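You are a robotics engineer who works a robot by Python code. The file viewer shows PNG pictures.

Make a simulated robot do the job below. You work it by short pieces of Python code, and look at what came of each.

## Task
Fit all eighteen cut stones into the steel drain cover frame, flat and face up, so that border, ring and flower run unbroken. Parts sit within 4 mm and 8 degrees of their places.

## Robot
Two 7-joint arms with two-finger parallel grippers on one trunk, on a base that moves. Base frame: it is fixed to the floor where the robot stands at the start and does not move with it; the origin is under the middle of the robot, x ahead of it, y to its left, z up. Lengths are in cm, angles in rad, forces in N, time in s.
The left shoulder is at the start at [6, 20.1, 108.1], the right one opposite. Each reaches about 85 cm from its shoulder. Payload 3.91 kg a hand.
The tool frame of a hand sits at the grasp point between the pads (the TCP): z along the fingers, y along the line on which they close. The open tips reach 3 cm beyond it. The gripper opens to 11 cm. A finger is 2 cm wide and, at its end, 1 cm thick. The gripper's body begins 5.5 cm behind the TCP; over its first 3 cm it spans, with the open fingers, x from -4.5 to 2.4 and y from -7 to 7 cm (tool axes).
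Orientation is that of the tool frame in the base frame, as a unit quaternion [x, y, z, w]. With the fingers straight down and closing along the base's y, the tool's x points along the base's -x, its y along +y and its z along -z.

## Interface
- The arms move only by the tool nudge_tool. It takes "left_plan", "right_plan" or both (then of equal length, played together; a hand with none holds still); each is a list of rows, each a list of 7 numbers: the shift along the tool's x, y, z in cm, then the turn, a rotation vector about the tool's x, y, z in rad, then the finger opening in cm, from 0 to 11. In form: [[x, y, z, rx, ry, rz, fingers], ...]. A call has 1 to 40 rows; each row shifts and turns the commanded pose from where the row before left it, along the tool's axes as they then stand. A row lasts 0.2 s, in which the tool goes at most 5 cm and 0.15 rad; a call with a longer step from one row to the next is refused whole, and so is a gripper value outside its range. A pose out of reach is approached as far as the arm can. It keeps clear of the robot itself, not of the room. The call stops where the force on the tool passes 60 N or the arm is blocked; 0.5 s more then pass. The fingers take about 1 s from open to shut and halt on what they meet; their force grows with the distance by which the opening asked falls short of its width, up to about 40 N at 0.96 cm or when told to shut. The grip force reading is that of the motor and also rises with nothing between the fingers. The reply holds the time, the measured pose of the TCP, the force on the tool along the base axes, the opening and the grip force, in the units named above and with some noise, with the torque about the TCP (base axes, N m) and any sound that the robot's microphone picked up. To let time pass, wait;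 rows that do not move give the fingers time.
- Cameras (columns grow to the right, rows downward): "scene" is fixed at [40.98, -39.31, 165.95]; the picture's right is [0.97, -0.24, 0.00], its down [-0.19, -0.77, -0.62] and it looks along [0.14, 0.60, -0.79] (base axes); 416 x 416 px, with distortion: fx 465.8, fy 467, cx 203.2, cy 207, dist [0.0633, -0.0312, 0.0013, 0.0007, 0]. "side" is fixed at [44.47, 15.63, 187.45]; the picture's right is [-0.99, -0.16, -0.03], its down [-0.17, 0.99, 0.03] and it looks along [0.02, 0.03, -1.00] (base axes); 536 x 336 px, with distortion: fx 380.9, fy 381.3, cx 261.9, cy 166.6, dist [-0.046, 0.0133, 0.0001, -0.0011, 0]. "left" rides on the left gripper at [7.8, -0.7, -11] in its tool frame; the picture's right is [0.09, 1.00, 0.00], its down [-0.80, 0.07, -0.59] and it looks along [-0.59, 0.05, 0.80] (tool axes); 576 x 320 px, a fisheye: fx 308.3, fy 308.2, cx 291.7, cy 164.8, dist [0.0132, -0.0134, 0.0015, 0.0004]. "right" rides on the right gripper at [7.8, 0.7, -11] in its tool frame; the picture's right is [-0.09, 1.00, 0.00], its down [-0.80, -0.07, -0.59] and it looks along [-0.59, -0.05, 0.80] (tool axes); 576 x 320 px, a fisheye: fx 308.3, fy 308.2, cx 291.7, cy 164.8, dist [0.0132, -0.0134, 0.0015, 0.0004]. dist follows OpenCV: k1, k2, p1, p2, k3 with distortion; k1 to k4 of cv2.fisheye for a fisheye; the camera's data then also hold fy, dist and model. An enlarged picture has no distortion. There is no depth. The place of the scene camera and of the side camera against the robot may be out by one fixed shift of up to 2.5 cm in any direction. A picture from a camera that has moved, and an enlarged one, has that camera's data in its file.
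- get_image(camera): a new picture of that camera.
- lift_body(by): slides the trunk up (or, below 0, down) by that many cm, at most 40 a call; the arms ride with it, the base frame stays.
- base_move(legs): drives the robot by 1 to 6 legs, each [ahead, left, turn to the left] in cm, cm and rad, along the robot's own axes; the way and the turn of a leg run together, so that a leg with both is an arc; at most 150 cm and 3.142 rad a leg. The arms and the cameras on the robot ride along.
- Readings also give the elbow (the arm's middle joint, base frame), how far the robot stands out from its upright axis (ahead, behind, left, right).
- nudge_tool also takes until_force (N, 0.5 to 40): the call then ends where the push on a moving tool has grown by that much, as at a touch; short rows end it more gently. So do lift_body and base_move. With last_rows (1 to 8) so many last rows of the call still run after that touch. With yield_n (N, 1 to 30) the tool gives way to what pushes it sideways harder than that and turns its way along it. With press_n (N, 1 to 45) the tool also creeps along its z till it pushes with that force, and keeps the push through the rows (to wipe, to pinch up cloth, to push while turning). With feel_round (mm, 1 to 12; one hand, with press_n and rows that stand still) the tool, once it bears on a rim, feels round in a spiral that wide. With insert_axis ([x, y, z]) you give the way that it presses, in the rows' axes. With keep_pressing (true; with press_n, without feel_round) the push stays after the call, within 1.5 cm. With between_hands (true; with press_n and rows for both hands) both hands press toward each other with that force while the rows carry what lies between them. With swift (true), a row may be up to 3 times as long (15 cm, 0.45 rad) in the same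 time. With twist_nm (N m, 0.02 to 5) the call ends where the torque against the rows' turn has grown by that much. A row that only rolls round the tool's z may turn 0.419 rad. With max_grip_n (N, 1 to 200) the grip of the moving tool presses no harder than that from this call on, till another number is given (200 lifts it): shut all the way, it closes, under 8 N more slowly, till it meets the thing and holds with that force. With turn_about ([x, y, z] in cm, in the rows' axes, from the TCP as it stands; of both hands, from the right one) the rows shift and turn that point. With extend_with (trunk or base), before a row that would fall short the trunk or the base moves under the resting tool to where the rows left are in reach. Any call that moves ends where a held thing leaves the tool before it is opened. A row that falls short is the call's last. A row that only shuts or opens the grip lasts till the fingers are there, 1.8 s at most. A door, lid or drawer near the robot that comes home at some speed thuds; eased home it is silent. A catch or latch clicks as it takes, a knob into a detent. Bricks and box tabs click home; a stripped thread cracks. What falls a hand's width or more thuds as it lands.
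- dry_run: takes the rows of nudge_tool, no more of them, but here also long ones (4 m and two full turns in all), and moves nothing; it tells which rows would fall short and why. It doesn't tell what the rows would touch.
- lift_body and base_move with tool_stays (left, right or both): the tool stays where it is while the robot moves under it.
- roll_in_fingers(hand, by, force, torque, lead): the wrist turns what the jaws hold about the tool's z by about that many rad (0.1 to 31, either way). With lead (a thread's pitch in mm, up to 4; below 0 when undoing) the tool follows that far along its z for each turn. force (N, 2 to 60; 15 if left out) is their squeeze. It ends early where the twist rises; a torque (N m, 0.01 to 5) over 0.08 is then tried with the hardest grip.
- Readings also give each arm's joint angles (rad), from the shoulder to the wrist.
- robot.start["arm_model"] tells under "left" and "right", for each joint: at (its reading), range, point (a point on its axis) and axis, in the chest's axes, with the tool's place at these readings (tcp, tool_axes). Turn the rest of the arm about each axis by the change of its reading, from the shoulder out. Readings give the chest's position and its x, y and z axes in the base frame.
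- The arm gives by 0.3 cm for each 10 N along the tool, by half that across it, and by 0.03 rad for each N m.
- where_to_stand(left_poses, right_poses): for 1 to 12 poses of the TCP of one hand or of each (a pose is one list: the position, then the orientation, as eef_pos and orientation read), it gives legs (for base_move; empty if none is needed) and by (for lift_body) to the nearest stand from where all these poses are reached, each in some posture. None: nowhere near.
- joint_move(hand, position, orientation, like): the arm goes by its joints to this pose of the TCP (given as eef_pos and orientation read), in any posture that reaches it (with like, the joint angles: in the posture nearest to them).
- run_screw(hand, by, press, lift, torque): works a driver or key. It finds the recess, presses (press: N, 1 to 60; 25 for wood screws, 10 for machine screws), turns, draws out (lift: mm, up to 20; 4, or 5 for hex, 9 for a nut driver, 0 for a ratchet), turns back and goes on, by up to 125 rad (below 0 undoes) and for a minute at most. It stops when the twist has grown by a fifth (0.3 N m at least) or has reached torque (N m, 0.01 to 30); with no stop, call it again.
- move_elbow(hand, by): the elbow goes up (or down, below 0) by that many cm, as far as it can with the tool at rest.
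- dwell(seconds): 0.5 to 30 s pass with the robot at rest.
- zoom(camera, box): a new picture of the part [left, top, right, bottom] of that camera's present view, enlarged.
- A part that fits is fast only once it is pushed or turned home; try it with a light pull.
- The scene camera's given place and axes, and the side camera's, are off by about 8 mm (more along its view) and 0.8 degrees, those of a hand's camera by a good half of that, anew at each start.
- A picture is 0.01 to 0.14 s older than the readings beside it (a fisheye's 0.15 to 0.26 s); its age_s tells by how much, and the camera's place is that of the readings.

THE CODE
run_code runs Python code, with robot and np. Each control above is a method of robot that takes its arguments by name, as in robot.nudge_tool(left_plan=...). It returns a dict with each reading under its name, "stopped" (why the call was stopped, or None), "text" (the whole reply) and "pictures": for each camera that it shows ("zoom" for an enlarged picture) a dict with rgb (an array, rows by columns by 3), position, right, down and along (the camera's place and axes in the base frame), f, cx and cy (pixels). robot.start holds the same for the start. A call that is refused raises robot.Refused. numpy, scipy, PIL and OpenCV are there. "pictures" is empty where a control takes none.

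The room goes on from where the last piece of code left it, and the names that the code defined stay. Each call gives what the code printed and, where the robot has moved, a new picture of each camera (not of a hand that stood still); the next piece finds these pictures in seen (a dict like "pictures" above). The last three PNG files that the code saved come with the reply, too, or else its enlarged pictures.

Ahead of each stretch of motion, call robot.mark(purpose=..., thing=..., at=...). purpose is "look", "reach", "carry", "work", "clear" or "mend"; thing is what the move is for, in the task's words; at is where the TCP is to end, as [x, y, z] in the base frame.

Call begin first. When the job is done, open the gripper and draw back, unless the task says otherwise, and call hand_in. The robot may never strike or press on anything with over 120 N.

Request:
begin()

```text
The code runs in /workdir/runs/start0.
time_s: 0.0
left_eef_pos: [32.03, 36.82, 109.1]
left_orientation: [0.0, 1.0, 0.0, -0.001]
left_wrist_force: [0.0, 0.7, 0.1]
left_torque: [0.0, 0.01, 0.0]
left_width: 10.99
left_finger_force: 0.2
left_joint angles: [0.19, -0.089, -0.105, 1.915, -0.365, 1.232, -0.188]
left_elbow: [3.05, 31.33, 139.89]
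right_eef_pos: [37.5, -3.6, 116.94]
right_orientation: [-0.001, 1.0, 0.0, 0.001]
right_wrist_force: [0.7, 0.0, 0.8]
right_torque: [0.01, 0.01, -0.02]
right_width: 10.99
right_finger_force: 0.1
right_joint angles: [-0.726, 0.326, -0.059, 1.573, -0.255, 1.468, 0.723]
right_elbow: [14.23, -24.17, 140.69]
trunk travel left (down, up): [-52.5, 6.5]
robot x, y, heading: [-0.0, -0.36, 0.002]
stands out: [42.8, 28.7, 43.7, 31.4]
chest position: [0.17, 0.08, 108.1]
chest axes: [[1.0, 0.0, -0.0011], [0.0, 1.0, -0.0007], [0.0011, 0.0007, 1.0]]
at 0 s; pictures: scene, right, left, side
```

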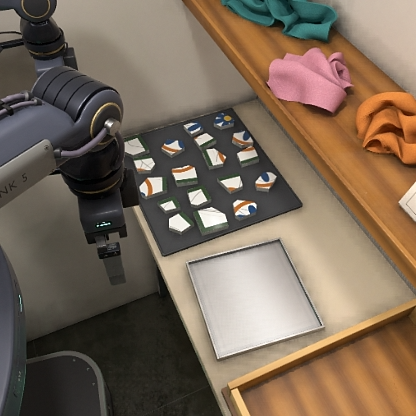

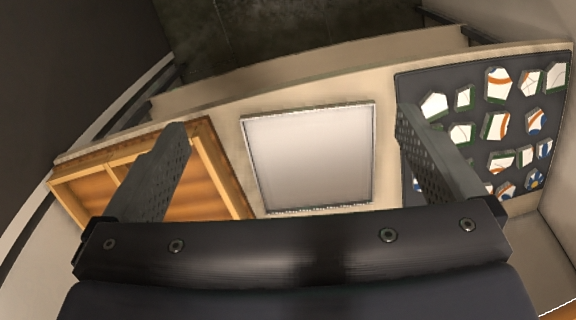

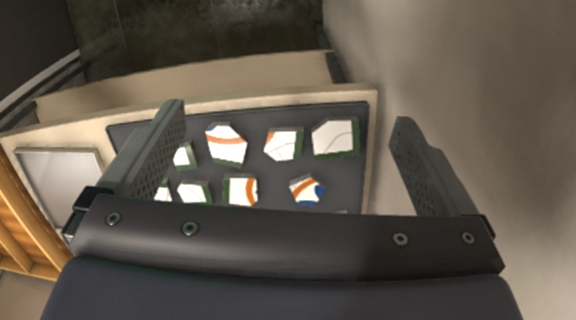

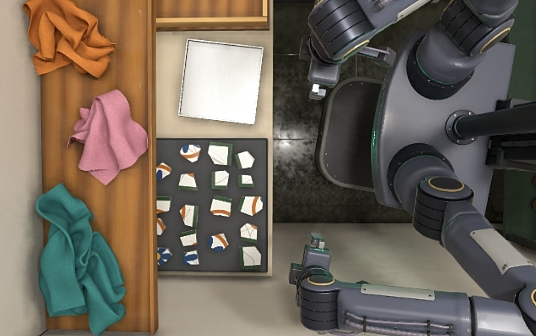

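```python
import numpy as np, cv2, json
from PIL import Image
print(robot.start.keys())
for k,v in robot.start['pictures'].items():
    print(k,{a:(b if a!='rgb' else b.shape) for a,b in v.items()})
print(robot.start['arm_model'])
r=robot.zoom(camera='side',box=[150,130,280,280]); z1=r['pictures']['zoom']
print({a:(b if a!='rgb' else b.shape) for a,b in z1.items()})
Image.fromarray(z1['rgb']).save('a.png')
r=robot.zoom(camera='scene',box=[115,95,305,255]); z2=r['pictures']['zoom']
Image.fromarray(z2['rgb']).save('b.png')
print({a:(b if a!='rgb' else b.shape) for a,b in z2.items()})
print(r['text'])
```

```text
dict_keys(['stopped', 'text', 'time_s', 'left_eef_pos', 'left_orientation', 'left_wrist_force', 'left_torque', 'left_width', 'left_finger_force', 'left_joint angles', 'left_elbow', 'right_eef_pos', 'right_orientation', 'right_wrist_force', 'right_torque', 'right_width', 'right_finger_force', 'right_joint angles', 'right_elbow', 'trunk travel left (down, up)', 'robot x, y, heading', 'stands out', 'chest position', 'chest axes', 'pictures', 'arm_model'])
scene {'position': array([ 40.98, -39.31, 165.95]), 'right': array([ 0.9719, -0.2354,  0.    ]), 'down': array([-0.1854, -0.7655, -0.6161]), 'along': array([ 0.145 ,  0.5988, -0.7877]), 'f': 465.8, 'cx': 203.2, 'cy': 207.0, 'fy': 467.0, 'dist': array([ 0.0633, -0.0312,  0.0013,  0.0007,  0.    ]), 'model': 'radial', 'age_s': 0.025, 'rgb': (416, 416, 3)}
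right {'position': array([ 29.77,  -2.96, 127.95]), 'right': array([8.650e-02, 9.963e-01, 7.000e-04]), 'down': array([ 0.8015, -0.0699,  0.594 ]), 'along': array([ 0.5918, -0.0508, -0.8045]), 'f': 308.3, 'cx': 291.7, 'cy': 164.8, 'fy': 308.2, 'dist': array([ 0.0132, -0.0134,  0.0015,  0.0004]), 'model': 'fisheye', 'age_s': 0.212, 'rgb': (320, 576, 3)}
left {'position': array([ 24.22,  35.97, 119.85]), 'right': array([-0.0877,  0.9961, -0.0021]), 'down': array([0.8017, 0.0719, 0.5934]), 'along': array([ 0.5912,  0.0504, -0.8049]), 'f': 308.3, 'cx': 291.7, 'cy': 164.8, 'fy': 308.2, 'dist': array([ 0.0132, -0.0134,  0.0015,  0.0004]), 'model': 'fisheye', 'age_s': 0.191, 'rgb': (320, 576, 3)}
side {'position': array([ 44.47,  15.63, 187.45]), 'right': array([-0.986 , -0.1647, -0.0267]), 'down': array([-0.1655,  0.9858,  0.0281]), 'along': array([ 0.0217,  0.0321, -0.9992]), 'f': 380.9, 'cx': 261.9, 'cy': 166.6, 'fy': 381.3, 'dist': array([-0.046 ,  0.0133,  0.0001, -0.0011,  0.    ]), 'model': 'radial', 'age_s': 0.043, 'rgb': (336, 536, 3)}
{'left': {'at': [0.19042, -0.08954, -0.10542, 1.91393, -0.36512, 1.23238, -0.18815], 'range': [[-2.25147, 2.25147], [-1.46608, 2.05949], [-2.56563, 2.56563], [0.03491, 2.6529], [-2.86234, 2.86234], [-2.00713, 2.00713], [-3.00197, 3.00197]], 'point': [[5.9, 14.56, -15.08], [5.88, 20.07, 0.04], [4.98, 23.37, 9.59], [2.88, 31.06, 31.87], [12.13, 32.82, 28.56], [31.8, 36.56, 21.54], [31.81, 36.57, 14.54]], 'axis': [[-0.001, 0.3423, 0.9396], [-0.189, 0.9226, -0.3363], [0.0888, -0.325, -0.9415], [-0.2908, 0.8956, -0.3366], [-0.927, -0.1766, 0.331], [-0.187, 0.9824, 0.0004], [-0.001, -0.0006, 1.0]], 'slides': [False, False, False, False, False, False, False], 'tcp': [31.82, 36.58, 1.04], 'tool_axes': [[-1.0, 0.0, -0.001], [0.0, 1.0, 0.0006], [0.001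, 0.0006, -1.0]]}, 'right': {'at': [-0.72693, 0.32725, -0.06004, 1.57202, -0.25482, 1.46782, 0.72326], 'range': [[-2.25147, 2.25147], [-1.46608, 2.05949], [-2.56563, 2.56563], [0.03491, 2.6529], [-2.86234, 2.86234], [-2.00713, 2.00713], [-3.00197, 3.00197]], 'point': [[5.9, -14.68, -15.1], [5.88, -20.21, 0.02], [8.31, -21.48, 9.78], [13.96, -24.43, 32.56], [21.41, -17.86, 31.55], [37.24, -3.89, 29.4], [37.25, -3.89, 22.4]], 'axis': [[0.001, 0.3435, -0.9392], [-0.6648, 0.7018, 0.256], [0.2391, -0.1247, 0.963], [-0.6211, 0.7426, 0.2504], [0.7461, 0.6581, -0.1013], [-0.6616, 0.7499, -0.0004], [0.0014, 0.0006, -1.0]], 'slides': [False, False, False, False, False, False, False], 'tcp': [37.27, -3.88, 8.9], 'tool_axes': [[-1.0, 0.0003, -0.0014], [0.0003, 1.0, 0.0006], [0.0014, 0.0006, -1.0]]}}
{'position': array([ 44.47,  15.63, 187.45]), 'right': array([-0.986 , -0.1647, -0.0267]), 'down': array([-0.1655,  0.9858,  0.0281]), 'along': array([ 0.0217,  0.0321, -0.9992]), 'f': 838.3, 'cx': 371.7, 'cy': 80.7, 'age_s': 0.043, 'rgb': (332, 536, 3)}
{'position': array([ 40.98, -39.31, 165.95]), 'right': array([ 0.9719, -0.2354,  0.    ]), 'down': array([-0.1854, -0.7655, -0.6161]), 'along': array([ 0.145 ,  0.5988, -0.7877]), 'f': 1022.8, 'cx': 193.2, 'cy': 277.7, 'age_s': 0.025, 'rgb': (416, 416, 3)}
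2.20 times; it has an f, cx and cy of its own
at 0 s; pictures: a.png, b.png
```

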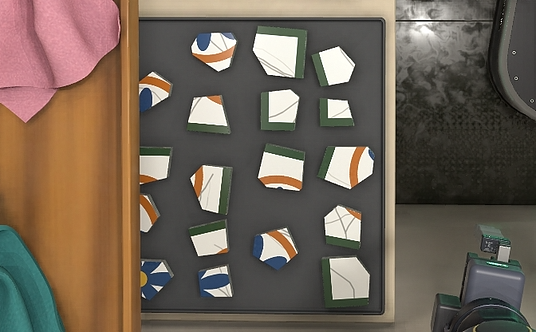

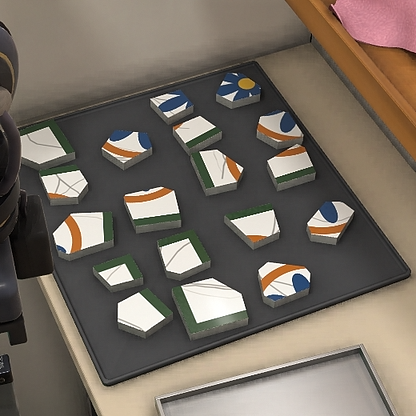

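```python
import pickle, os
print(os.getcwd())
Z={}
def zm(cam,box,name=None):
    r=robot.zoom(camera=cam,box=list(box)); z=r['pictures']['zoom']
    if name: 
        Z[name]=z; Image.fromarray(z['rgb']).save(name+'.png')
    return z
for nm,box in [('s1',[190,138,279,194]),('s2',[190,180,279,236]),('s3',[190,222,279,278])]:
    z=zm('side',box,nm); print(z['f'],z['cx'],z['cy'],z['rgb'].shape)
```

```text
/workdir/runs/start0
2258.2 430.5 169.3 (332, 536, 3)
2251.4 430.3 -79.3 (332, 536, 3)
2237.9 429.6 -325.4 (332, 536, 3)
at 0 s; pictures: s1.png, s2.png, s3.png
```

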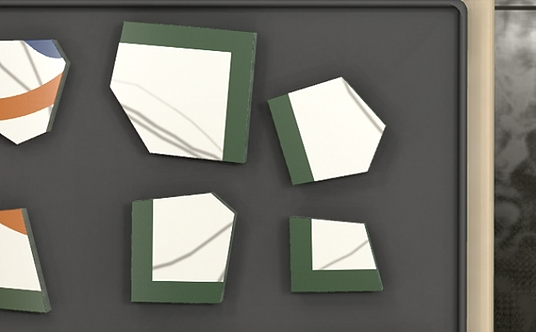

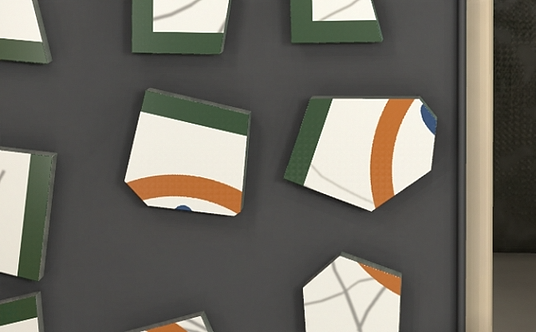

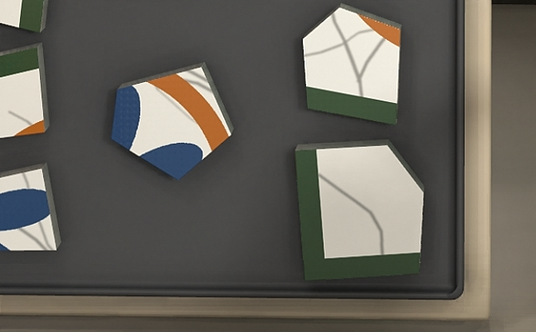

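```python
tiles={'side':[], 'scene':[]}
for x0 in [145,190]:
    for y0 in [135,165,195,225]:
        tiles['side'].append(zm('side',[x0,y0,x0+89,y0+56]))
for x0 in [170,185]:
    for y0 in [28,55,80]:
        tiles['side'].append(zm('side',[x0,y0,x0+89,y0+56]))
for x0 in [120,160,200,240]:
    for y0 in [100,140,180]:
        tiles['scene'].append(zm('scene',[x0,y0,x0+69,y0+69]))
for x0 in [180,220,262]:
    for y0 in [230,265,300]:
        tiles['scene'].append(zm('scene',[x0,y0,x0+69,y0+69]))
pickle.dump(tiles,open('tiles.pkl','wb'))
z=zm('side',[165,25,280,135],'fr_side')
z=zm('scene',[175,225,335,370],'fr_scene')
z=zm('right',[225,80,400,230],'fr_right')
```

```text
at 0 s; pictures: fr_side.png, fr_scene.png, fr_right.png
```

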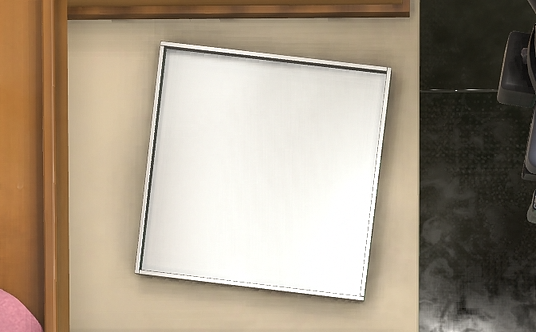

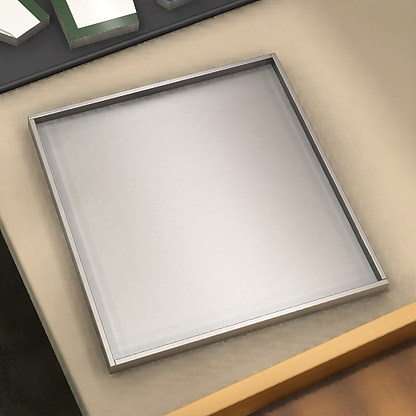

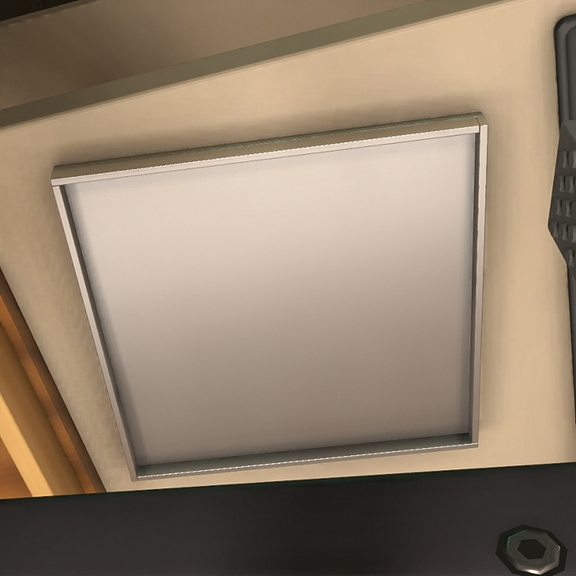

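```python
lib=r'''
import numpy as np, cv2
from PIL import Image
from scipy.spatial.transform import Rotation as Rot
def Rcam(p): return np.array([p['right'],p['down'],p['along']]).T
def ray(p,uv):
    uv=np.atleast_2d(np.array(uv,float))
    if 'dist' in p:
        K=np.array([[p['f'],0,p['cx']],[0,p['fy'],p['cy']],[0,0,1]])
        if p['model']=='fisheye': n=cv2.fisheye.undistortPoints(uv[:,None,:],K,np.array(p['dist'],float))[:,0]
        else: n=cv2.undistortPoints(uv[:,None,:],K,np.array(p['dist'],float))[:,0]
    else: n=(uv-[p['cx'],p['cy']])/p['f']
    d=np.c_[n,np.ones(len(n))]@Rcam(p).T
    return d/np.linalg.norm(d,axis=1)[:,None]
def proj(p,X):
    X=np.atleast_2d(np.array(X,float)); c=(X-p['position'])@Rcam(p)
    if 'dist' in p:
        K=np.array([[p['f'],0,p['cx']],[0,p['fy'],p['cy']],[0,0,1]])
        if p['model']=='fisheye': return cv2.fisheye.projectPoints(c[:,None,:],np.zeros(3),np.zeros(3),K,np.array(p['dist'],float))[0][:,0]
        return cv2.projectPoints(c[:,None,:],np.zeros(3),np.zeros(3),K,np.array(p['dist'],float))[0][:,0]
    return c[:,:2]/c[:,2:]*p['f']+[p['cx'],p['cy']]
def onz(p,uv,z):
    d=ray(p,uv); t=(z-p['position'][2])/d[:,2]
    return p['position']+d*t[:,None]
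def tri(obs):
    A=np.zeros((3,3)); b=np.zeros(3)
    for p,uv in obs:
        d=ray(p,uv)[0]; M=np.eye(3)-np.outer(d,d); A+=M; b+=M@p['position']
    X=np.linalg.solve(A,b)
    return X,[np.linalg.norm(np.cross(X-p['position'],ray(p,uv)[0])) for p,uv in obs]
'''
open('lib.py','w').write(lib); exec(lib)
np.set_printoptions(precision=2,suppress=True,linewidth=160)
a,b,c=Z['fr_side'],Z['fr_scene'],Z['fr_right']
# corners: near-right(x small,y small), far-right, far-left, near-left
obs=[[(391.5,68),(110,367),(51,180)],[(161,42),(388,282),(133,480)],[(135,273),(274,53),(478,447)],[(365,301),(28,117),(488,124)]]
for o in obs:
    print(tri([(a,o[0]),(b,o[1])]), tri([(b,o[1]),(c,o[2])])[0], tri([(a,o[0]),(c,o[2])])[0])
```

```text
(array([ 50.7 , -11.94,  87.5 ]), [np.float64(0.633397601085811), np.float64(0.6333976010858007)]) [ 49.96 -12.29  88.63] [ 51.49 -12.77  85.58]
(array([ 70.77, -10.81,  87.75]), [np.float64(0.7907089848507539), np.float64(0.7907089848507526)]) [ 69.54 -11.17  88.77] [ 72.   -11.55  86.28]
(array([69.86,  9.32, 87.14]), [np.float64(0.9170237905505206), np.float64(0.9170237905505205)]) [68.35  8.35 88.9 ] [70.98  9.18 86.41]
(array([49.66,  8.34, 86.78]), [np.float64(0.6760825575928208), np.float64(0.6760825575928334)]) [48.89  7.45 88.48] [50.36  8.25 85.71]
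at 0 s; pictures: none, as the robot has not moved
```

```python
lib2=r'''
def ortho(pics,x0,x1,y0,y1,z,res=0.025,margin=4):
    # picture: up=+x, left=+y
    xs=np.arange(x1,x0,-res); ys=np.arange(y1,y0,-res)
    X,Y=np.meshgrid(xs,ys,indexing='ij')
    P=np.stack([X.ravel(),Y.ravel(),np.full(X.size,z)],1)
    acc=np.zeros(X.shape+(3,)); W=np.zeros(X.shape)
    for p in pics:
        uv=proj(p,P).reshape(X.shape+(2,)).astype(np.float32)
        h,w=p['rgb'].shape[:2]
        wt=np.clip(np.minimum(np.minimum(uv[...,0],w-1-uv[...,0]),np.minimum(uv[...,1],h-1-uv[...,1]))-margin,0,40)
        im=cv2.remap(p['rgb'],uv[...,0],uv[...,1],cv2.INTER_CUBIC)
        acc+=im*wt[...,None]; W+=wt
    return (acc/np.maximum(W,1e-6)[...,None]).clip(0,255).astype(np.uint8)
def save(im,n): Image.fromarray(im).save(n)
'''
open('lib.py','a').write(lib2); exec(lib2)
o1=ortho(tiles['side'],46,80,13,50,87.3,res=0.033); save(o1,'o_side.png')
o2=ortho(tiles['scene'],46,82,13,52,87.3,res=0.033); save(o2,'o_scene.png')
```

```text
at 0 s; pictures: o_side.png, o_scene.png
```

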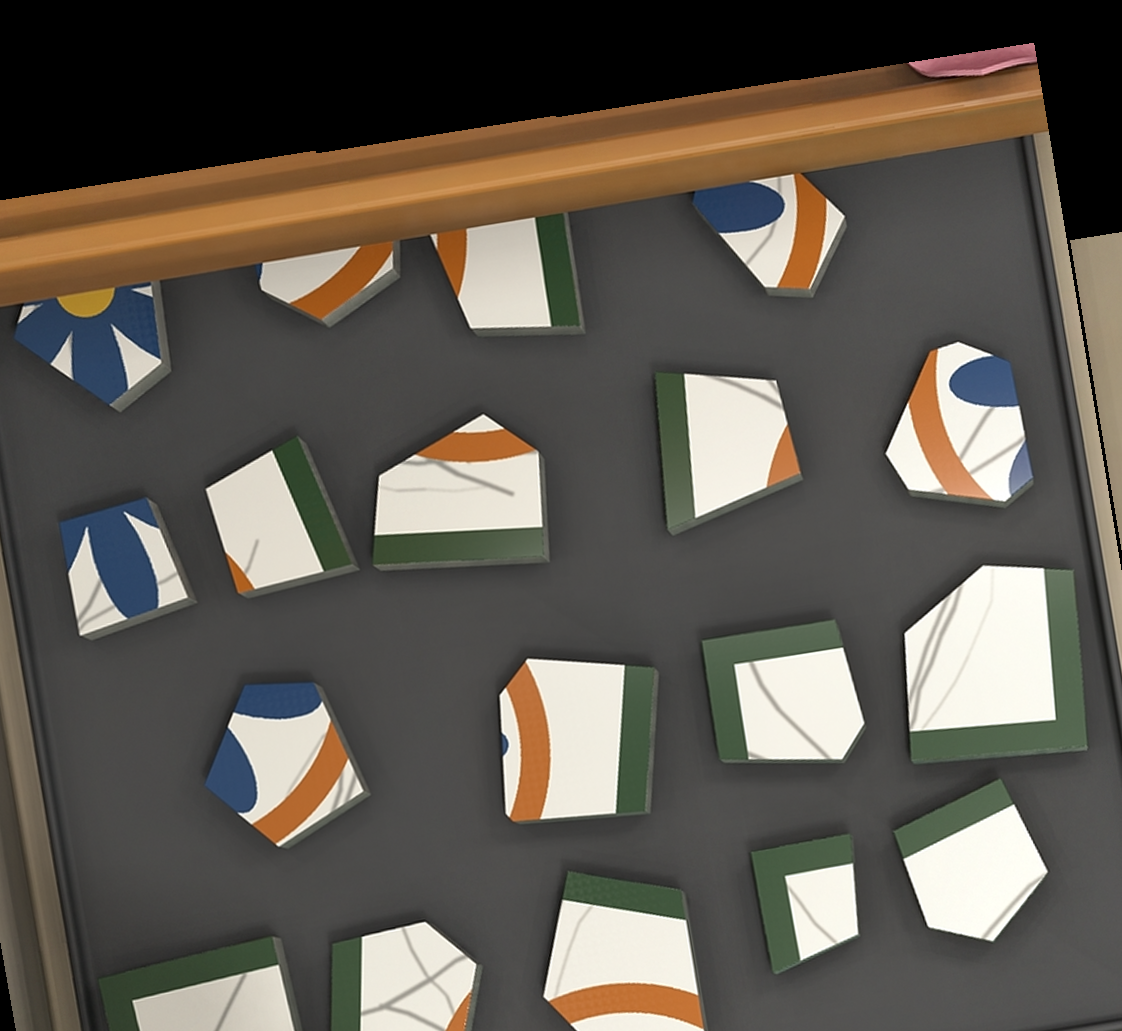

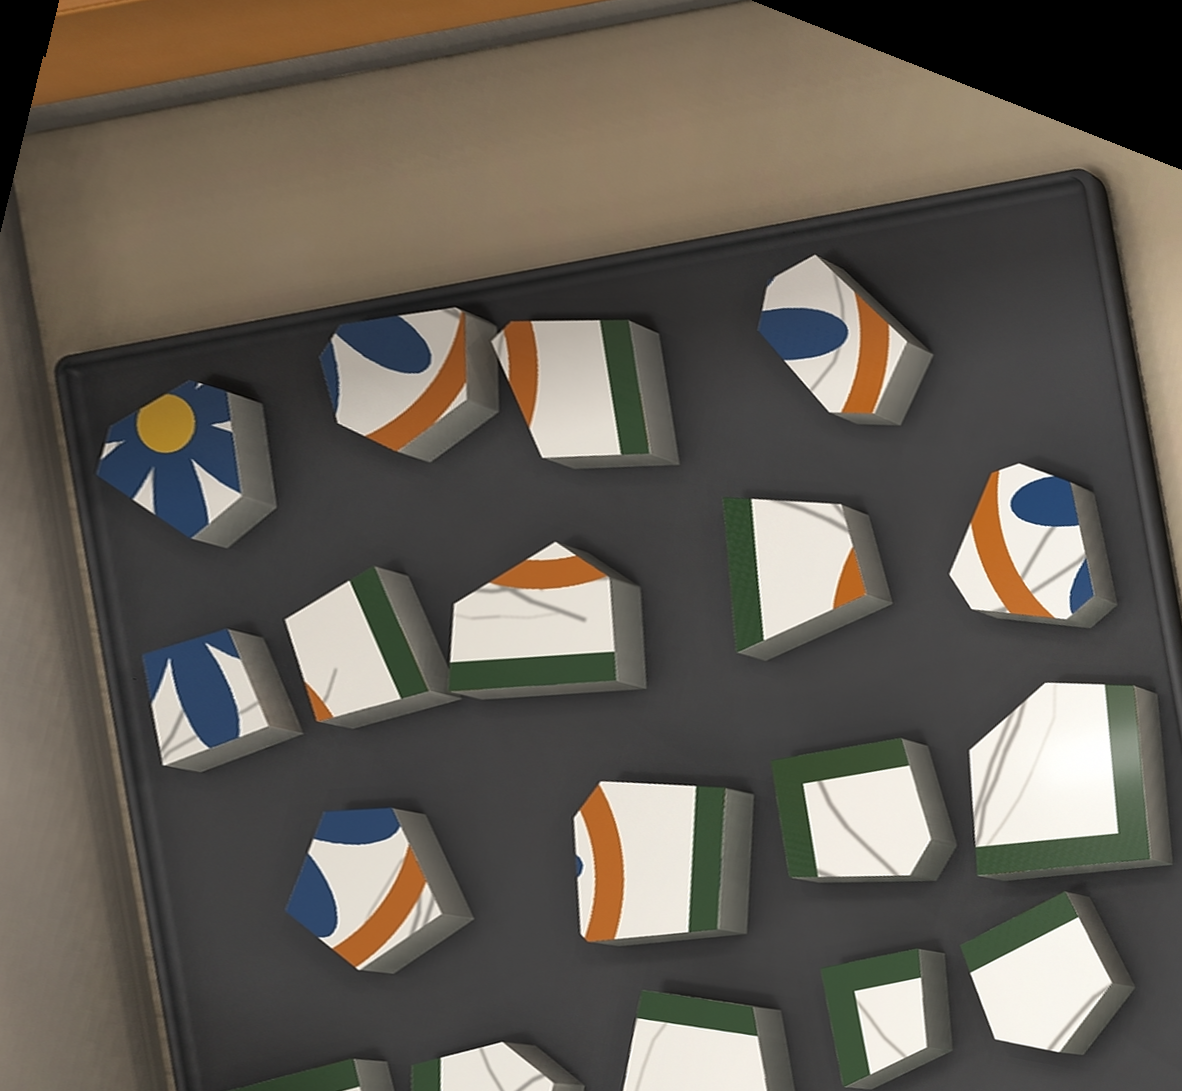

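```python
o1=ortho(tiles['side'],39,79,13,51,87.3,res=0.033); save(o1,'o_side.png')
o2=ortho(tiles['scene'],39,79,13,51,87.3,res=0.033); save(o2,'o_scene.png')
print(o1.shape)
```

```text
(1213, 1152, 3)
at 0 s; pictures: o_side.png, o_scene.png
```

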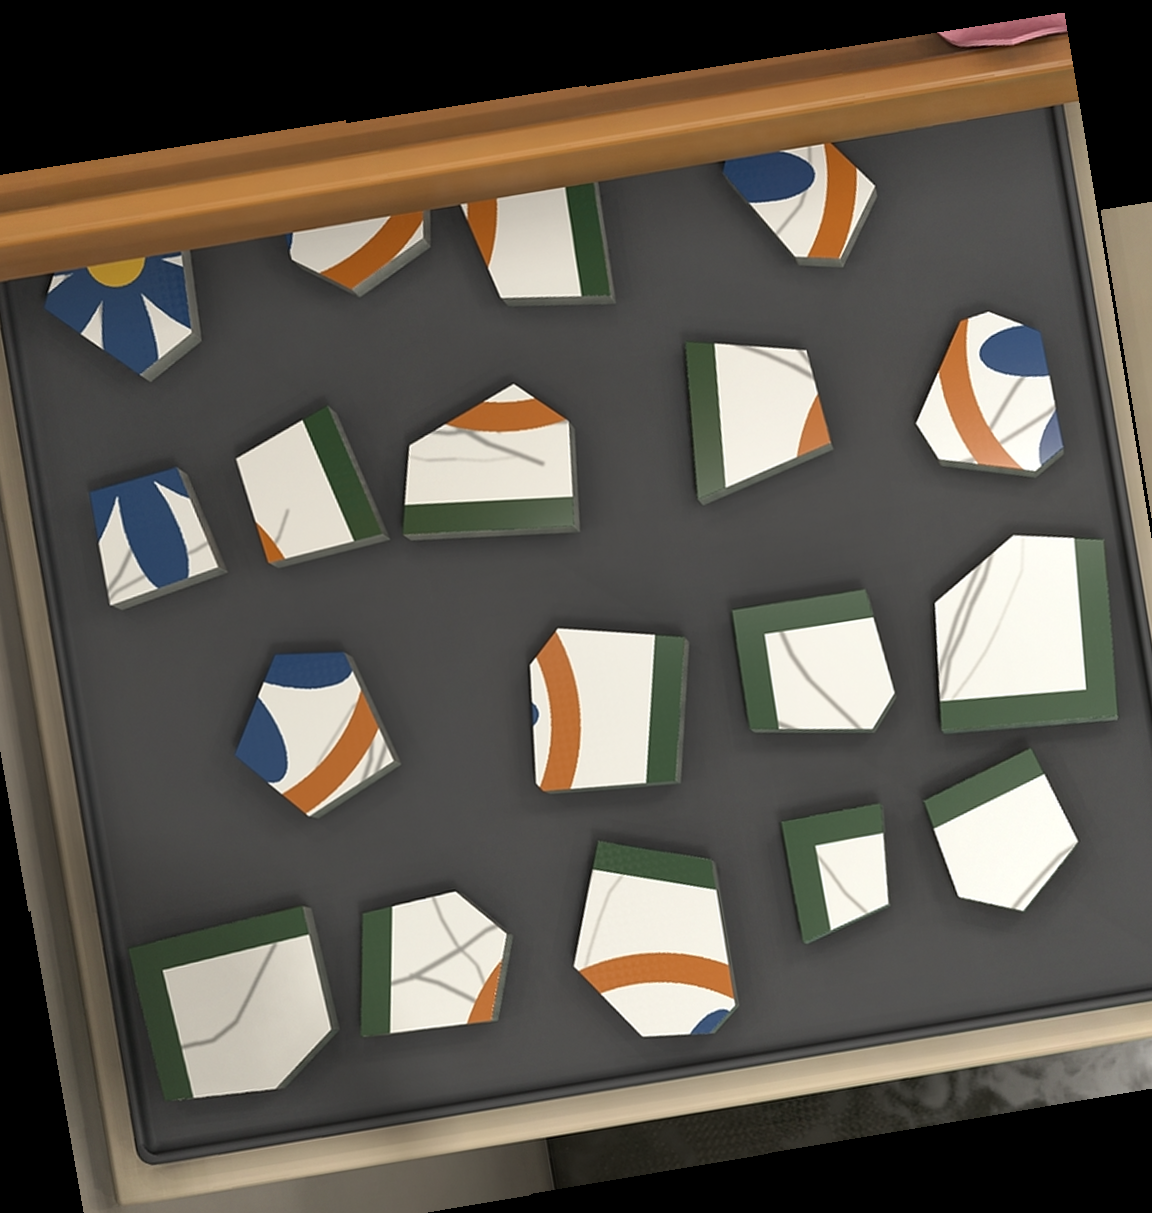

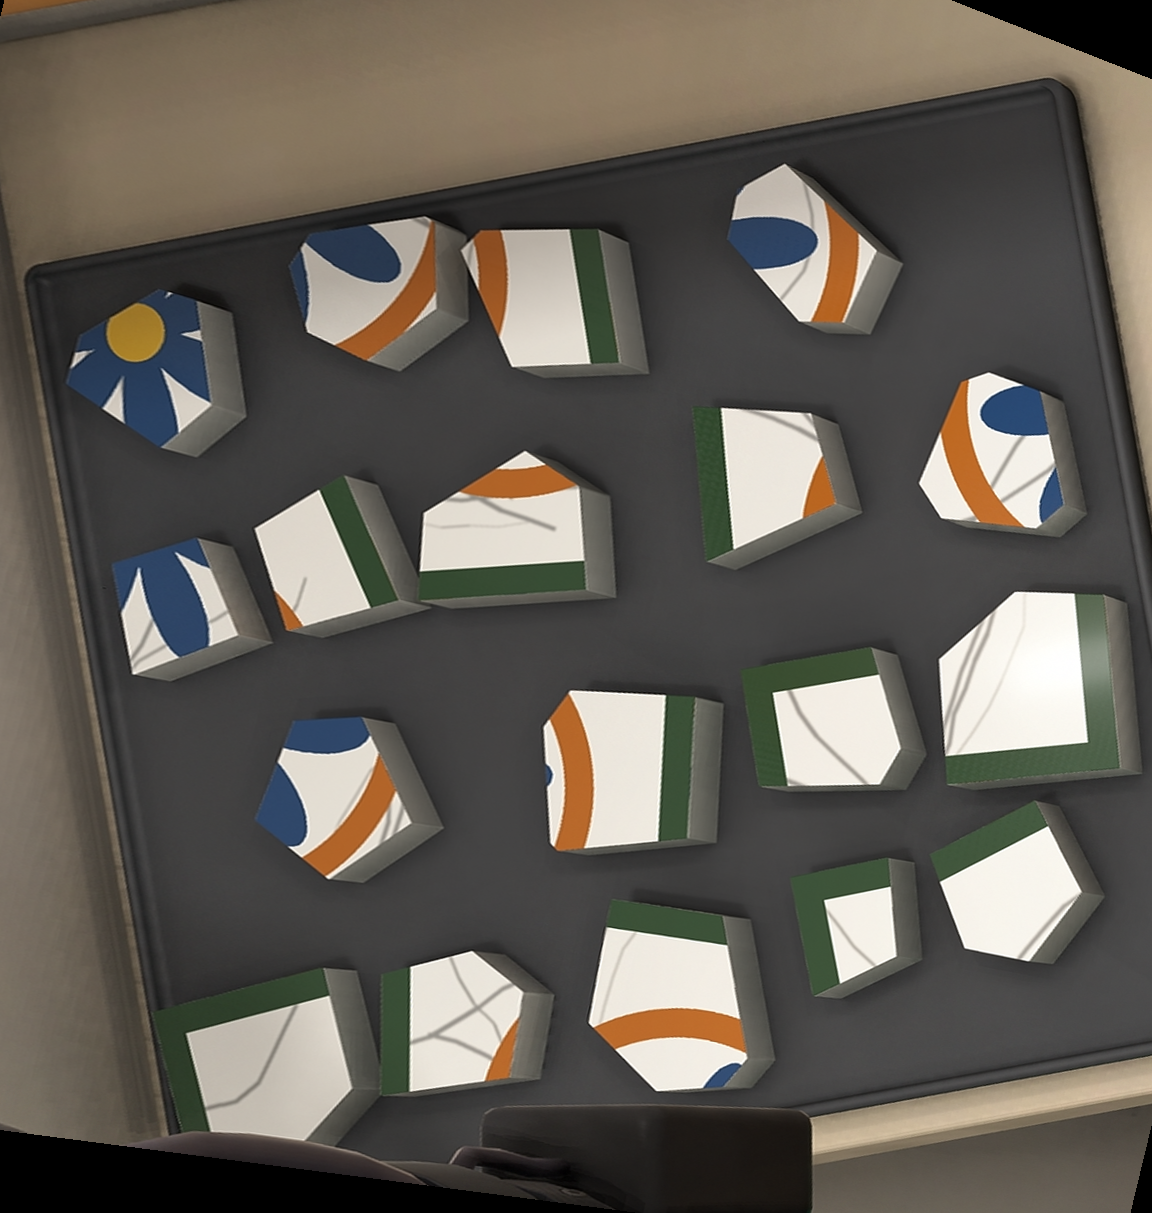

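```python
rough_side={
'E':[(90,492),(178,468),(219,567),(110,604)],
'F':[(236,459),(328,407),(381,534),(270,563)],
'G':[(409,444),(514,384),(569,420),(574,526),(404,534)],
'H':[(685,342),(806,350),(831,443),(700,498)],
'I':[(967,319),(989,312),(1041,330),(1062,446),(1036,471),(940,460),(916,422)],
'J':[(274,654),(347,653),(394,760),(307,815),(235,753)],
'K':[(558,629),(684,638),(676,782),(544,791),(536,783),(530,664)],
'L':[(732,610),(865,590),(894,693),(874,729),(750,731)],
'M':[(1013,535),(1103,540),(1117,717),(942,732),(935,603)],
'N':[(129,949),(304,907),(332,1028),(276,1088),(166,1100)],
'O':[(363,912),(455,892),(506,935),(492,1021),(361,1036)],
'P':[(599,841),(713,860),(735,1007),(713,1034),(643,1036),(574,965)],
'Q':[(781,823),(881,804),(888,903),(805,942)],
'R':[(924,801),(1031,749),(1077,841),(1023,910),(958,897)]}
rough_scene={
'A':[(66,378),(80,333),(160,290),(200,302),(210,405),(162,447)],
'B':[(289,266),(308,229),(426,216),(436,222),(434,308),(366,360),(306,333)],
'C':[(461,248),(478,229),(599,229),(619,362),(511,366)],
'D':[(727,235),(739,192),(785,165),(876,256),(843,324),(812,323)]}
def crop_sheet(im,polys,n,sc=2.2,half=125,cols=4):
    outs=[]
    for k,P in polys.items():
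        P=np.array(P,float); c=(P.max(0)+P.min(0))/2
        M=np.array([[sc,0,half*sc-c[0]*sc],[0,sc,half*sc-c[1]*sc]])
        w=cv2.warpAffine(im,M,(int(2*half*sc),)*2,flags=cv2.INTER_CUBIC)
        Q=P*sc+M[:,2]
        for q in Q: cv2.circle(w,tuple(np.round(q*8).astype(int)),16,(255,0,0),-1,cv2.LINE_AA,3)
        cv2.putText(w,k,(5,25),0,1,(255,255,0),2); outs.append(w)
    while len(outs)%cols: outs.append(np.zeros_like(outs[0]))
    save(np.vstack([np.hstack(outs[i:i+cols]) for i in range(0,len(outs),cols)]),n)
crop_sheet(o2,rough_scene,'c1.png',cols=2)
```

```text
at 0 s; pictures: c1.png
```

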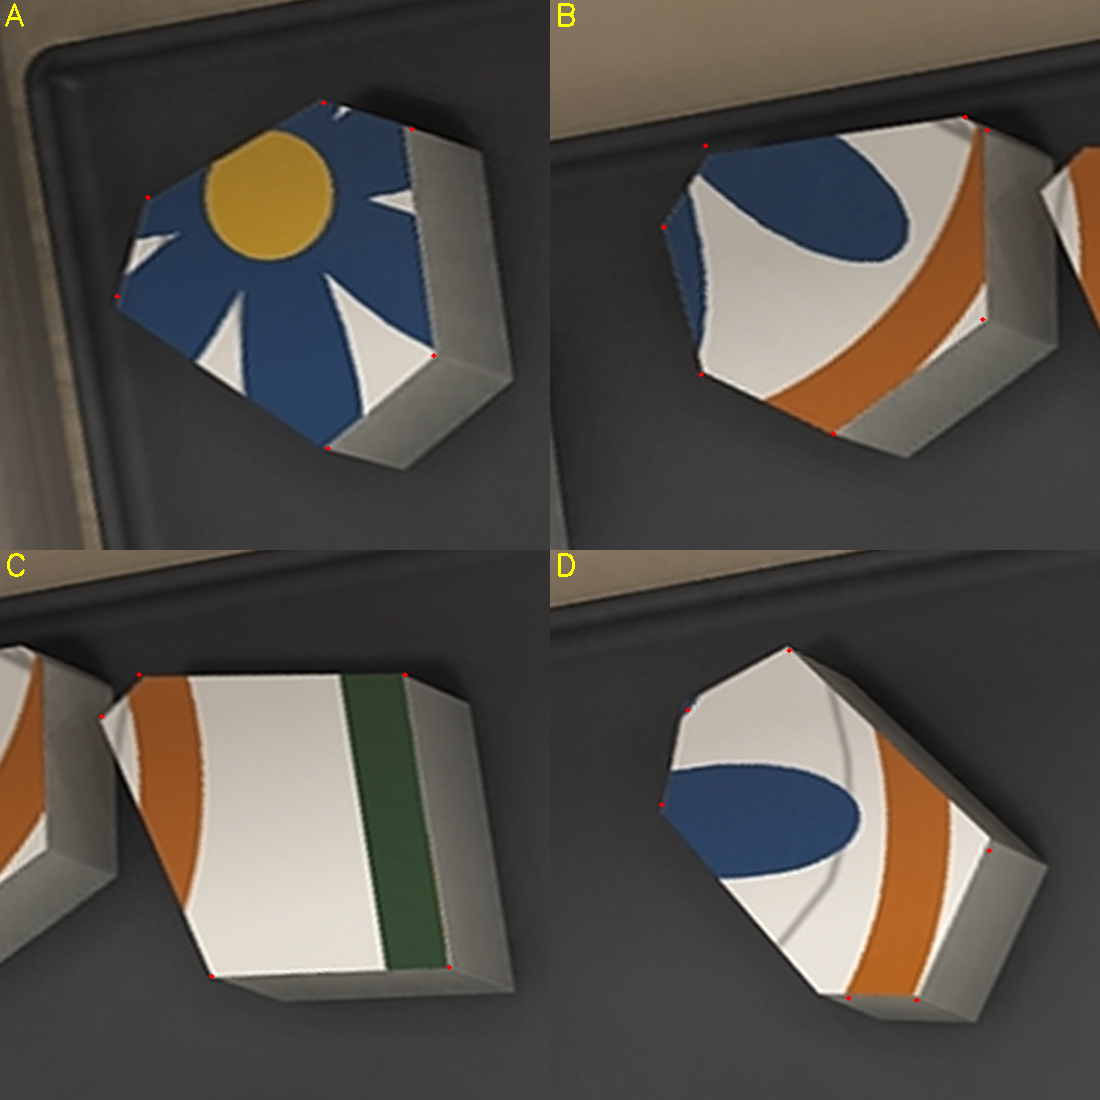

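```python
lib3=r'''
from scipy.ndimage import map_coordinates, gaussian_filter1d
def area(P): P=np.array(P); return 0.5*np.sum(P[:,0]*np.roll(P[:,1],-1)-P[:,1]*np.roll(P[:,0],-1))
def centroid(P):
    P=np.array(P); Q=np.roll(P,-1,0); c=P[:,0]*Q[:,1]-P[:,1]*Q[:,0]
    return ((P+Q)*c[:,None]).sum(0)/(3*c.sum())
def lab(im):
    L=cv2.cvtColor(im.astype(np.float32)/255,cv2.COLOR_RGB2Lab); L[...,1:]*=1.6; return L
def edge_pts(L,a,b,n,w=6,step=2.0,trim=3):
    l=np.linalg.norm(b-a); t=(b-a)/l
    ss=np.arange(trim,l-trim+1e-6,step)
    if len(ss)<3: ss=np.linspace(l*.25,l*.75,3)
    ds=np.arange(-w,w+.01,.25)
    P=a+ss[:,None,None]*t+ds[None,:,None]*n
    V=np.stack([map_coordinates(L[...,c],[P[...,1],P[...,0]],order=1) for c in range(3)],-1)
    G=np.linalg.norm(gaussian_filter1d(V,3,axis=1,order=1),axis=2)
    i=G.argmax(1)
    return ss,ds[i],G.max(1)
def refine(L,P,w=6):
    P=np.array(P,float); s=np.sign(area(P)); lines=[]
    for i in range(len(P)):
        a,b=P[i],P[(i+1)%len(P)]; l=np.linalg.norm(b-a); t=(b-a)/l; n=s*np.array([t[1],-t[0]])
        ss,d,g=edge_pts(L,a,b,n,w)
        wt=np.sqrt(g/g.max()); c=np.array([np.median(d),0]); A=np.c_[np.ones(len(ss)),ss-l/2]
        for it in range(12):
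            r=d-A@c; ww=wt/(1+(r/0.7)**2)
            c=np.linalg.solve(A.T@(A*ww[:,None])+np.diag([1e-6,20 if l<20 else 1]),A.T@(ww*d))
        lines.append((a+n*(c[0]-c[1]*l/2),b+n*(c[0]+c[1]*l/2)))
    out=[]
    for i in range(len(P)):
        (a,b),(c,d)=lines[i-1],lines[i]
        k=np.linalg.solve(np.c_[b-a,c-d],c-a); out.append(a+k[0]*(b-a))
    return np.array(out)
'''
open('lib.py','a').write(lib3); exec(lib3)
rough_scene['A'][0]=(66,381)
rough_scene['B'][1]=(309,233)
rough_scene['D']=[(727,237),(737,196),(745,186),(785,164),(877,251),(843,323),(799,321)]
rough_scene['D']=[(727,237),(738,190),(785,164),(877,251),(843,323),(799,321)]
rough_scene.update({
'E':[(112,564),(197,539),(236,638),(132,674)],
'F':[(255,528),(345,476),(398,601),(287,630)],
'G':[(424,511),(527,451),(581,486),(585,590),(419,599)],
'H':[(693,407),(812,413),(836,503),(708,561)],
'I':[(967,380),(989,372),(1040,388),(1061,501),(1036,526),(942,518),(919,481)],
'J':[(293,718),(363,717),(411,820),(327,877),(256,818)],
'K':[(570,691),(694,697),(686,839),(558,851),(550,843),(543,726)],
'L':[(742,670),(872,648),(900,749),(881,785),(759,787)],
'M':[(1015,592),(1104,595),(1119,767),(946,785),(939,660)],
'O':[(383,972),(473,951),(523,993),(510,1078),(381,1096)],
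'P':[(611,900),(724,917),(747,1063),(725,1089),(656,1091),(588,1022)],
'Q':[(791,878),(888,858),(897,956),(815,996)],
'R':[(931,854),(1037,801),(1081,892),(1029,961),(965,949)]})
L1,L2=lab(o1),lab(o2)
ps={k:refine(L1,refine(L1,v,4),2.5) for k,v in rough_side.items()}
pc={k:refine(L2,refine(L2,v,4),2.5) for k,v in rough_scene.items()}
crop_sheet(o1,ps,'c1.png',sc=1.4,half=115,cols=4)
crop_sheet(o2,pc,'c2.png',sc=1.2,half=115,cols=5)
# homography scene->side
A=np.vstack([pc[k] for k in ps if k in pc]); B=np.vstack([ps[k] for k in ps if k in pc])
H,_=cv2.findHomography(A,B,0); e=cv2.perspectiveTransform(A[None],H)[0]-B
print(np.abs(e).mean(0),np.abs(e).max(0)); print(H)
```

```text
[0.25 0.37] [1.07 3.55]
[[  1.03  -0.01 -22.1 ]
 [  0.02   1.02 -86.15]
 [  0.     0.     1.  ]]
at 0 s; pictures: c1.png, c2.png
```

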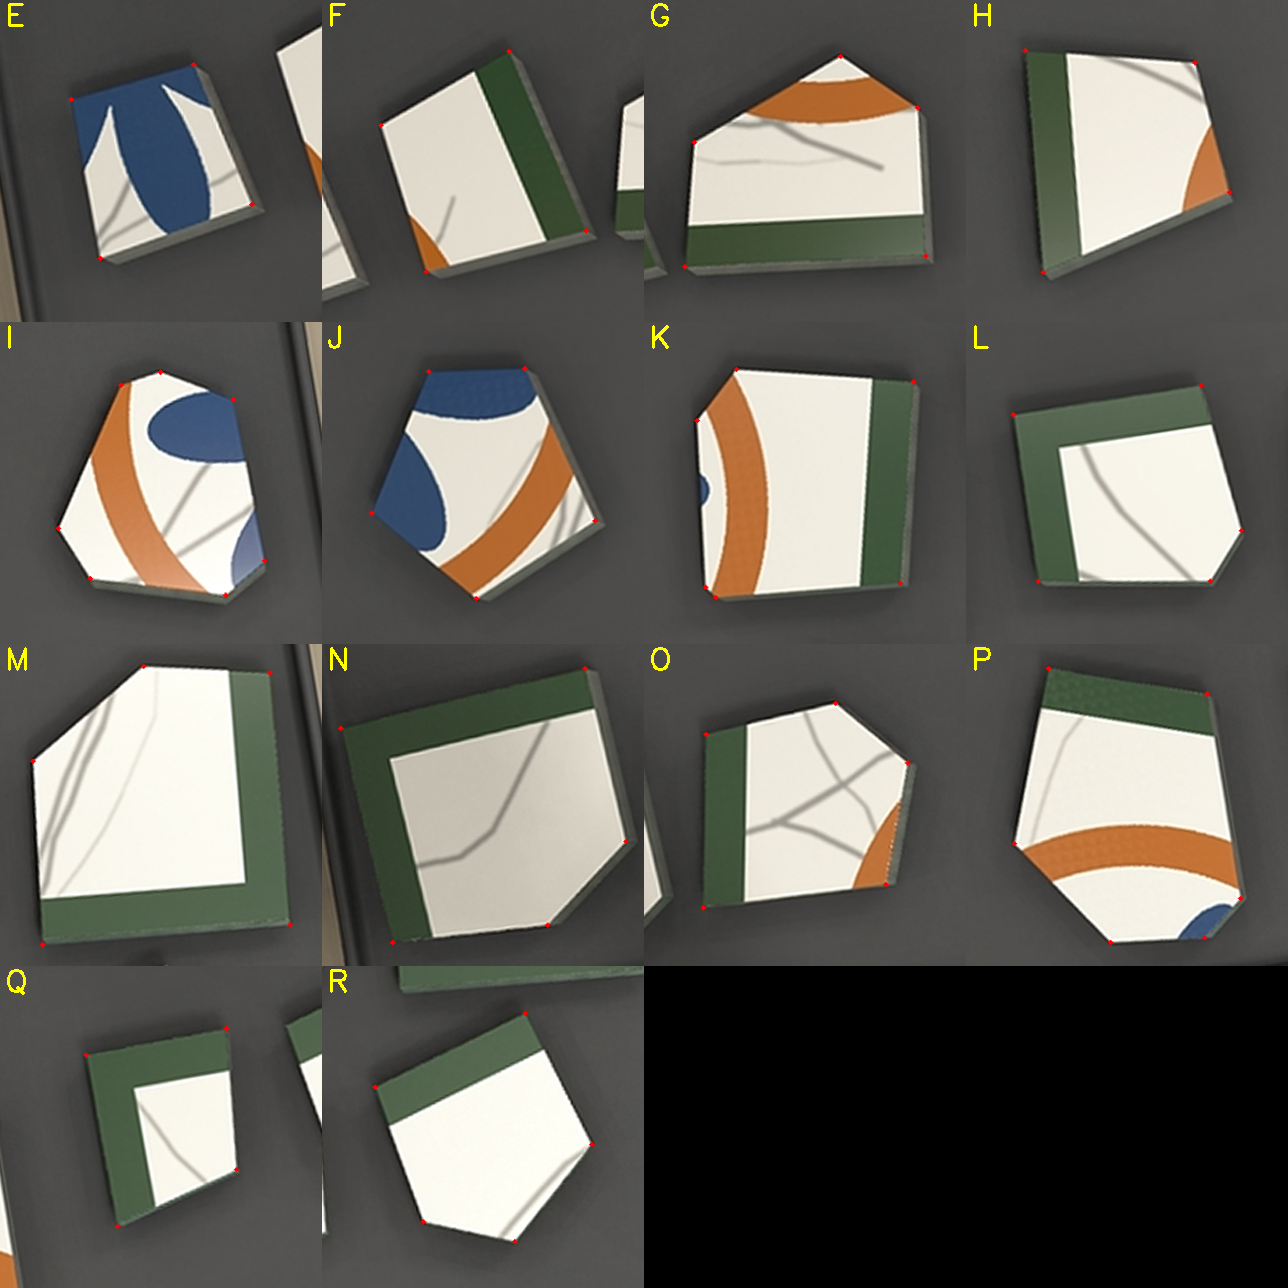

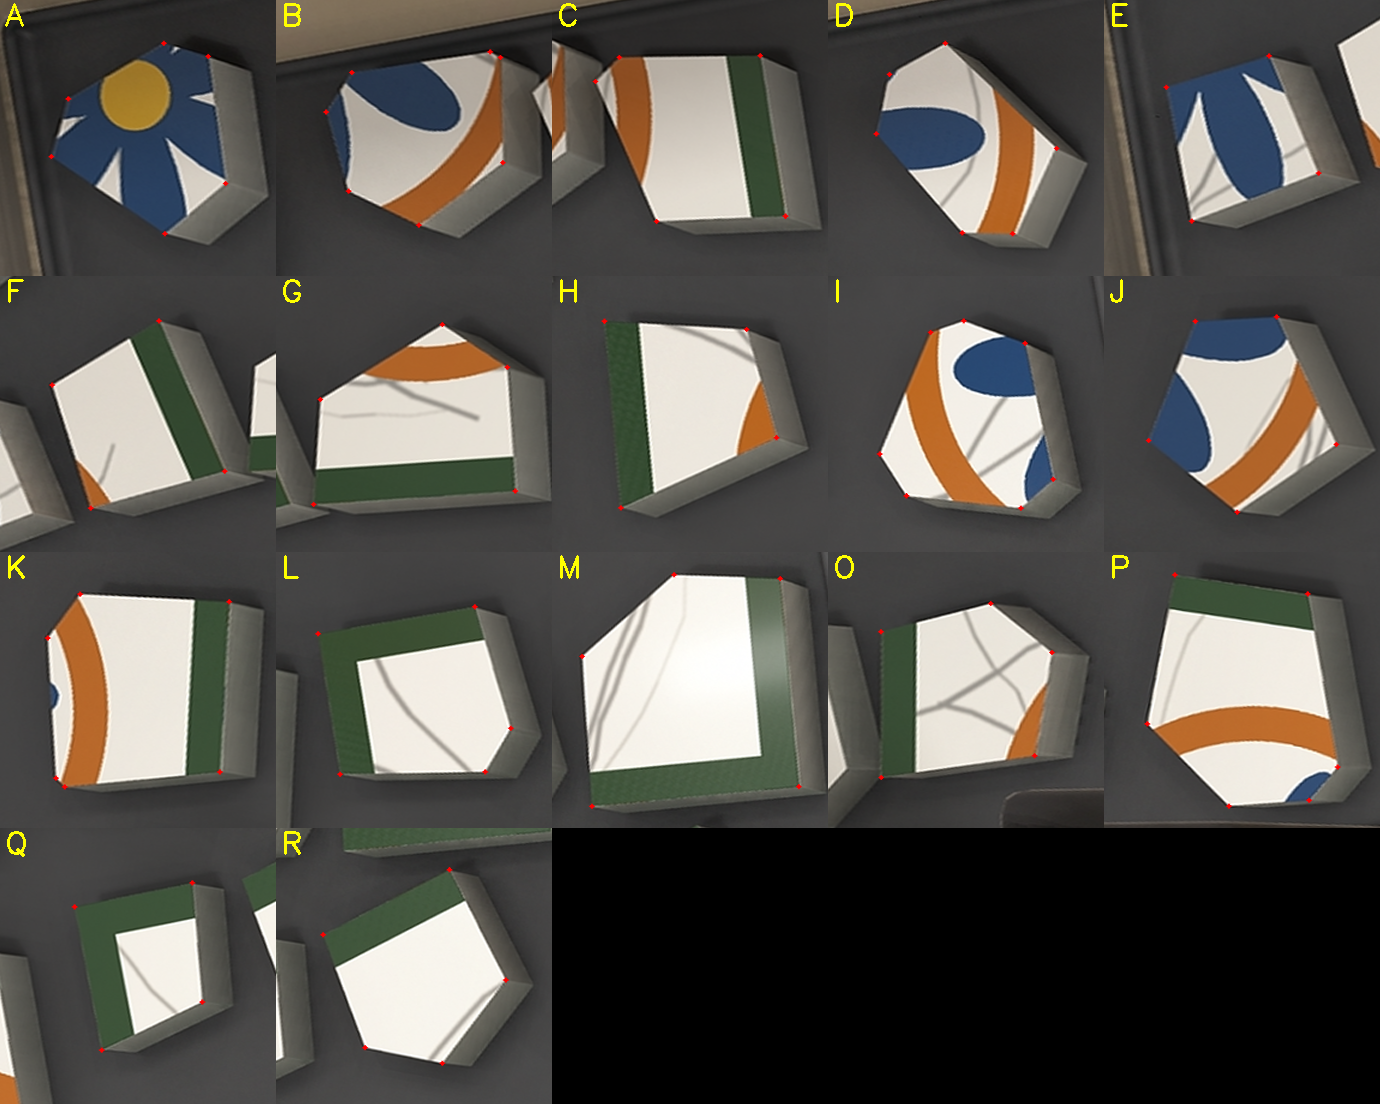

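```python
def px2xy(P): P=np.array(P); return np.c_[79-P[:,1]*0.033, 51-P[:,0]*0.033]
def xy2px(X): X=np.array(X); return np.c_[(51-X[:,1])/0.033,(79-X[:,0])/0.033]
S={}
for k in 'ABCDEFGHIJKLMNOPQR':
    c=[]
    if k in ps: c.append(ps[k])
    if k in pc: c.append(cv2.perspectiveTransform(pc[k][None],H)[0])
    if k=='M': c=c[1:]
    S[k]=px2xy(np.mean(c,0))
    P=S[k]; E=np.roll(P,-1,0)-P; an=np.degrees(np.arctan2(E[:,1],E[:,0]))
    print(k,'area %.1f'%area(P),'c',centroid(P),'len',np.linalg.norm(E,axis=1),'ang',np.round(180-((np.roll(an,1)-an)%360),1))
print(sum(abs(area(P)) for P in S.values()))
o2w=cv2.warpPerspective(o2,H,(o1.shape[1],o1.shape[0]),flags=cv2.INTER_CUBIC)
```

```text
A area -17.1 c [69.41 46.86] len [1.69 3.1  1.31 3.61 2.2  3.88] ang [108.  136.1 133.4 114.7 121.4 106.4]
B area -17.8 c [72.1  39.39] len [1.32 3.94 0.33 2.96 2.94 2.21 2.32] ang [130.7 131.4 143.3 120.1 124.9 117.6 132.1]
C area -19.3 c [71.59 33.35] len [0.95 3.97 4.57 3.63 4.3 ] ang [111.5 135.1  98.8  82.9 111.7]
D area -16.3 c [73.09 24.74] len [1.71 1.8  4.32 2.69 1.41 3.7 ] ang [126.6 131.2 107.7 106.1 116.  132.4]
E area -12.5 c [61.36 46.1 ] len [3.01 3.58 3.79 3.82] ang [95.5 96.7 87.1 80.8]
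F area -15.0 c [62.83 40.92] len [3.49 4.61 3.89 3.62] ang [102.9  83.2  81.1  92.8]
G area -21.5 c [63.5  34.77] len [4.01 2.19 3.49 5.68 2.94] ang [124.7 115.5 127.1  89.5  83.1]
H area -17.9 c [65.45 26.27] len [4.01 3.16 4.78 5.25] ang [ 81.2 109.1  98.4  71.3]
I area -18.3 c [65.88 18.24] len [0.98 1.84 3.89 1.22 3.23 1.4  3.69] ang [131.9 140.7 121.9 120.  132.  129.2 124.3]
J area -18.2 c [54.9 40.7] len [2.28 3.96 3.35 3.2  3.58] ang [114.  112.7  98.6 107.3 107.4]
K area -24.3 c [55.62 31.01] len [4.19 4.76 4.37 0.35 3.93 1.52] ang [123.5  90.2  98.2 130.2 138.2 139.7]
L area -20.1 c [57.11 24.19] len [4.47 3.55 1.4  4.07 3.97] ang [ 90.4  97.  132.7 121.5  98.4]
M area -32.6 c [57.98 17.09] len [2.99 5.84 5.83 4.2  3.44] ang [136.3  97.5  89.9  88.8 127.5]
N area -31.0 c [45.85 43.38] len [5.93 4.19 2.7  3.67 5.2 ] ang [ 90.1  89.5 123.5 139.6  97.2]
O area -18.6 c [47.14 36.87] len [3.16 2.21 2.91 4.34 4.07] ang [104.  127.1 119.3 107.3  82.3]
P area -26.0 c [47.97 29.37] len [3.78 4.89 1.24 2.24 3.25 4.21] ang [ 92.  108.3 128.8 135.  131.2 124.7]
Q area -11.7 c [50.38 23.41] len [3.37 3.33 3.11 4.09] ang [ 90.3  83.6 110.8  75.3]
R area -17.1 c [51.53 17.95] len [3.96 3.47 2.92 2.21 3.37] ang [ 96.4  90.5 114.9 116.1 122.1]
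355.22518913531803
at 0 s; pictures: none, as the robot has not moved
```

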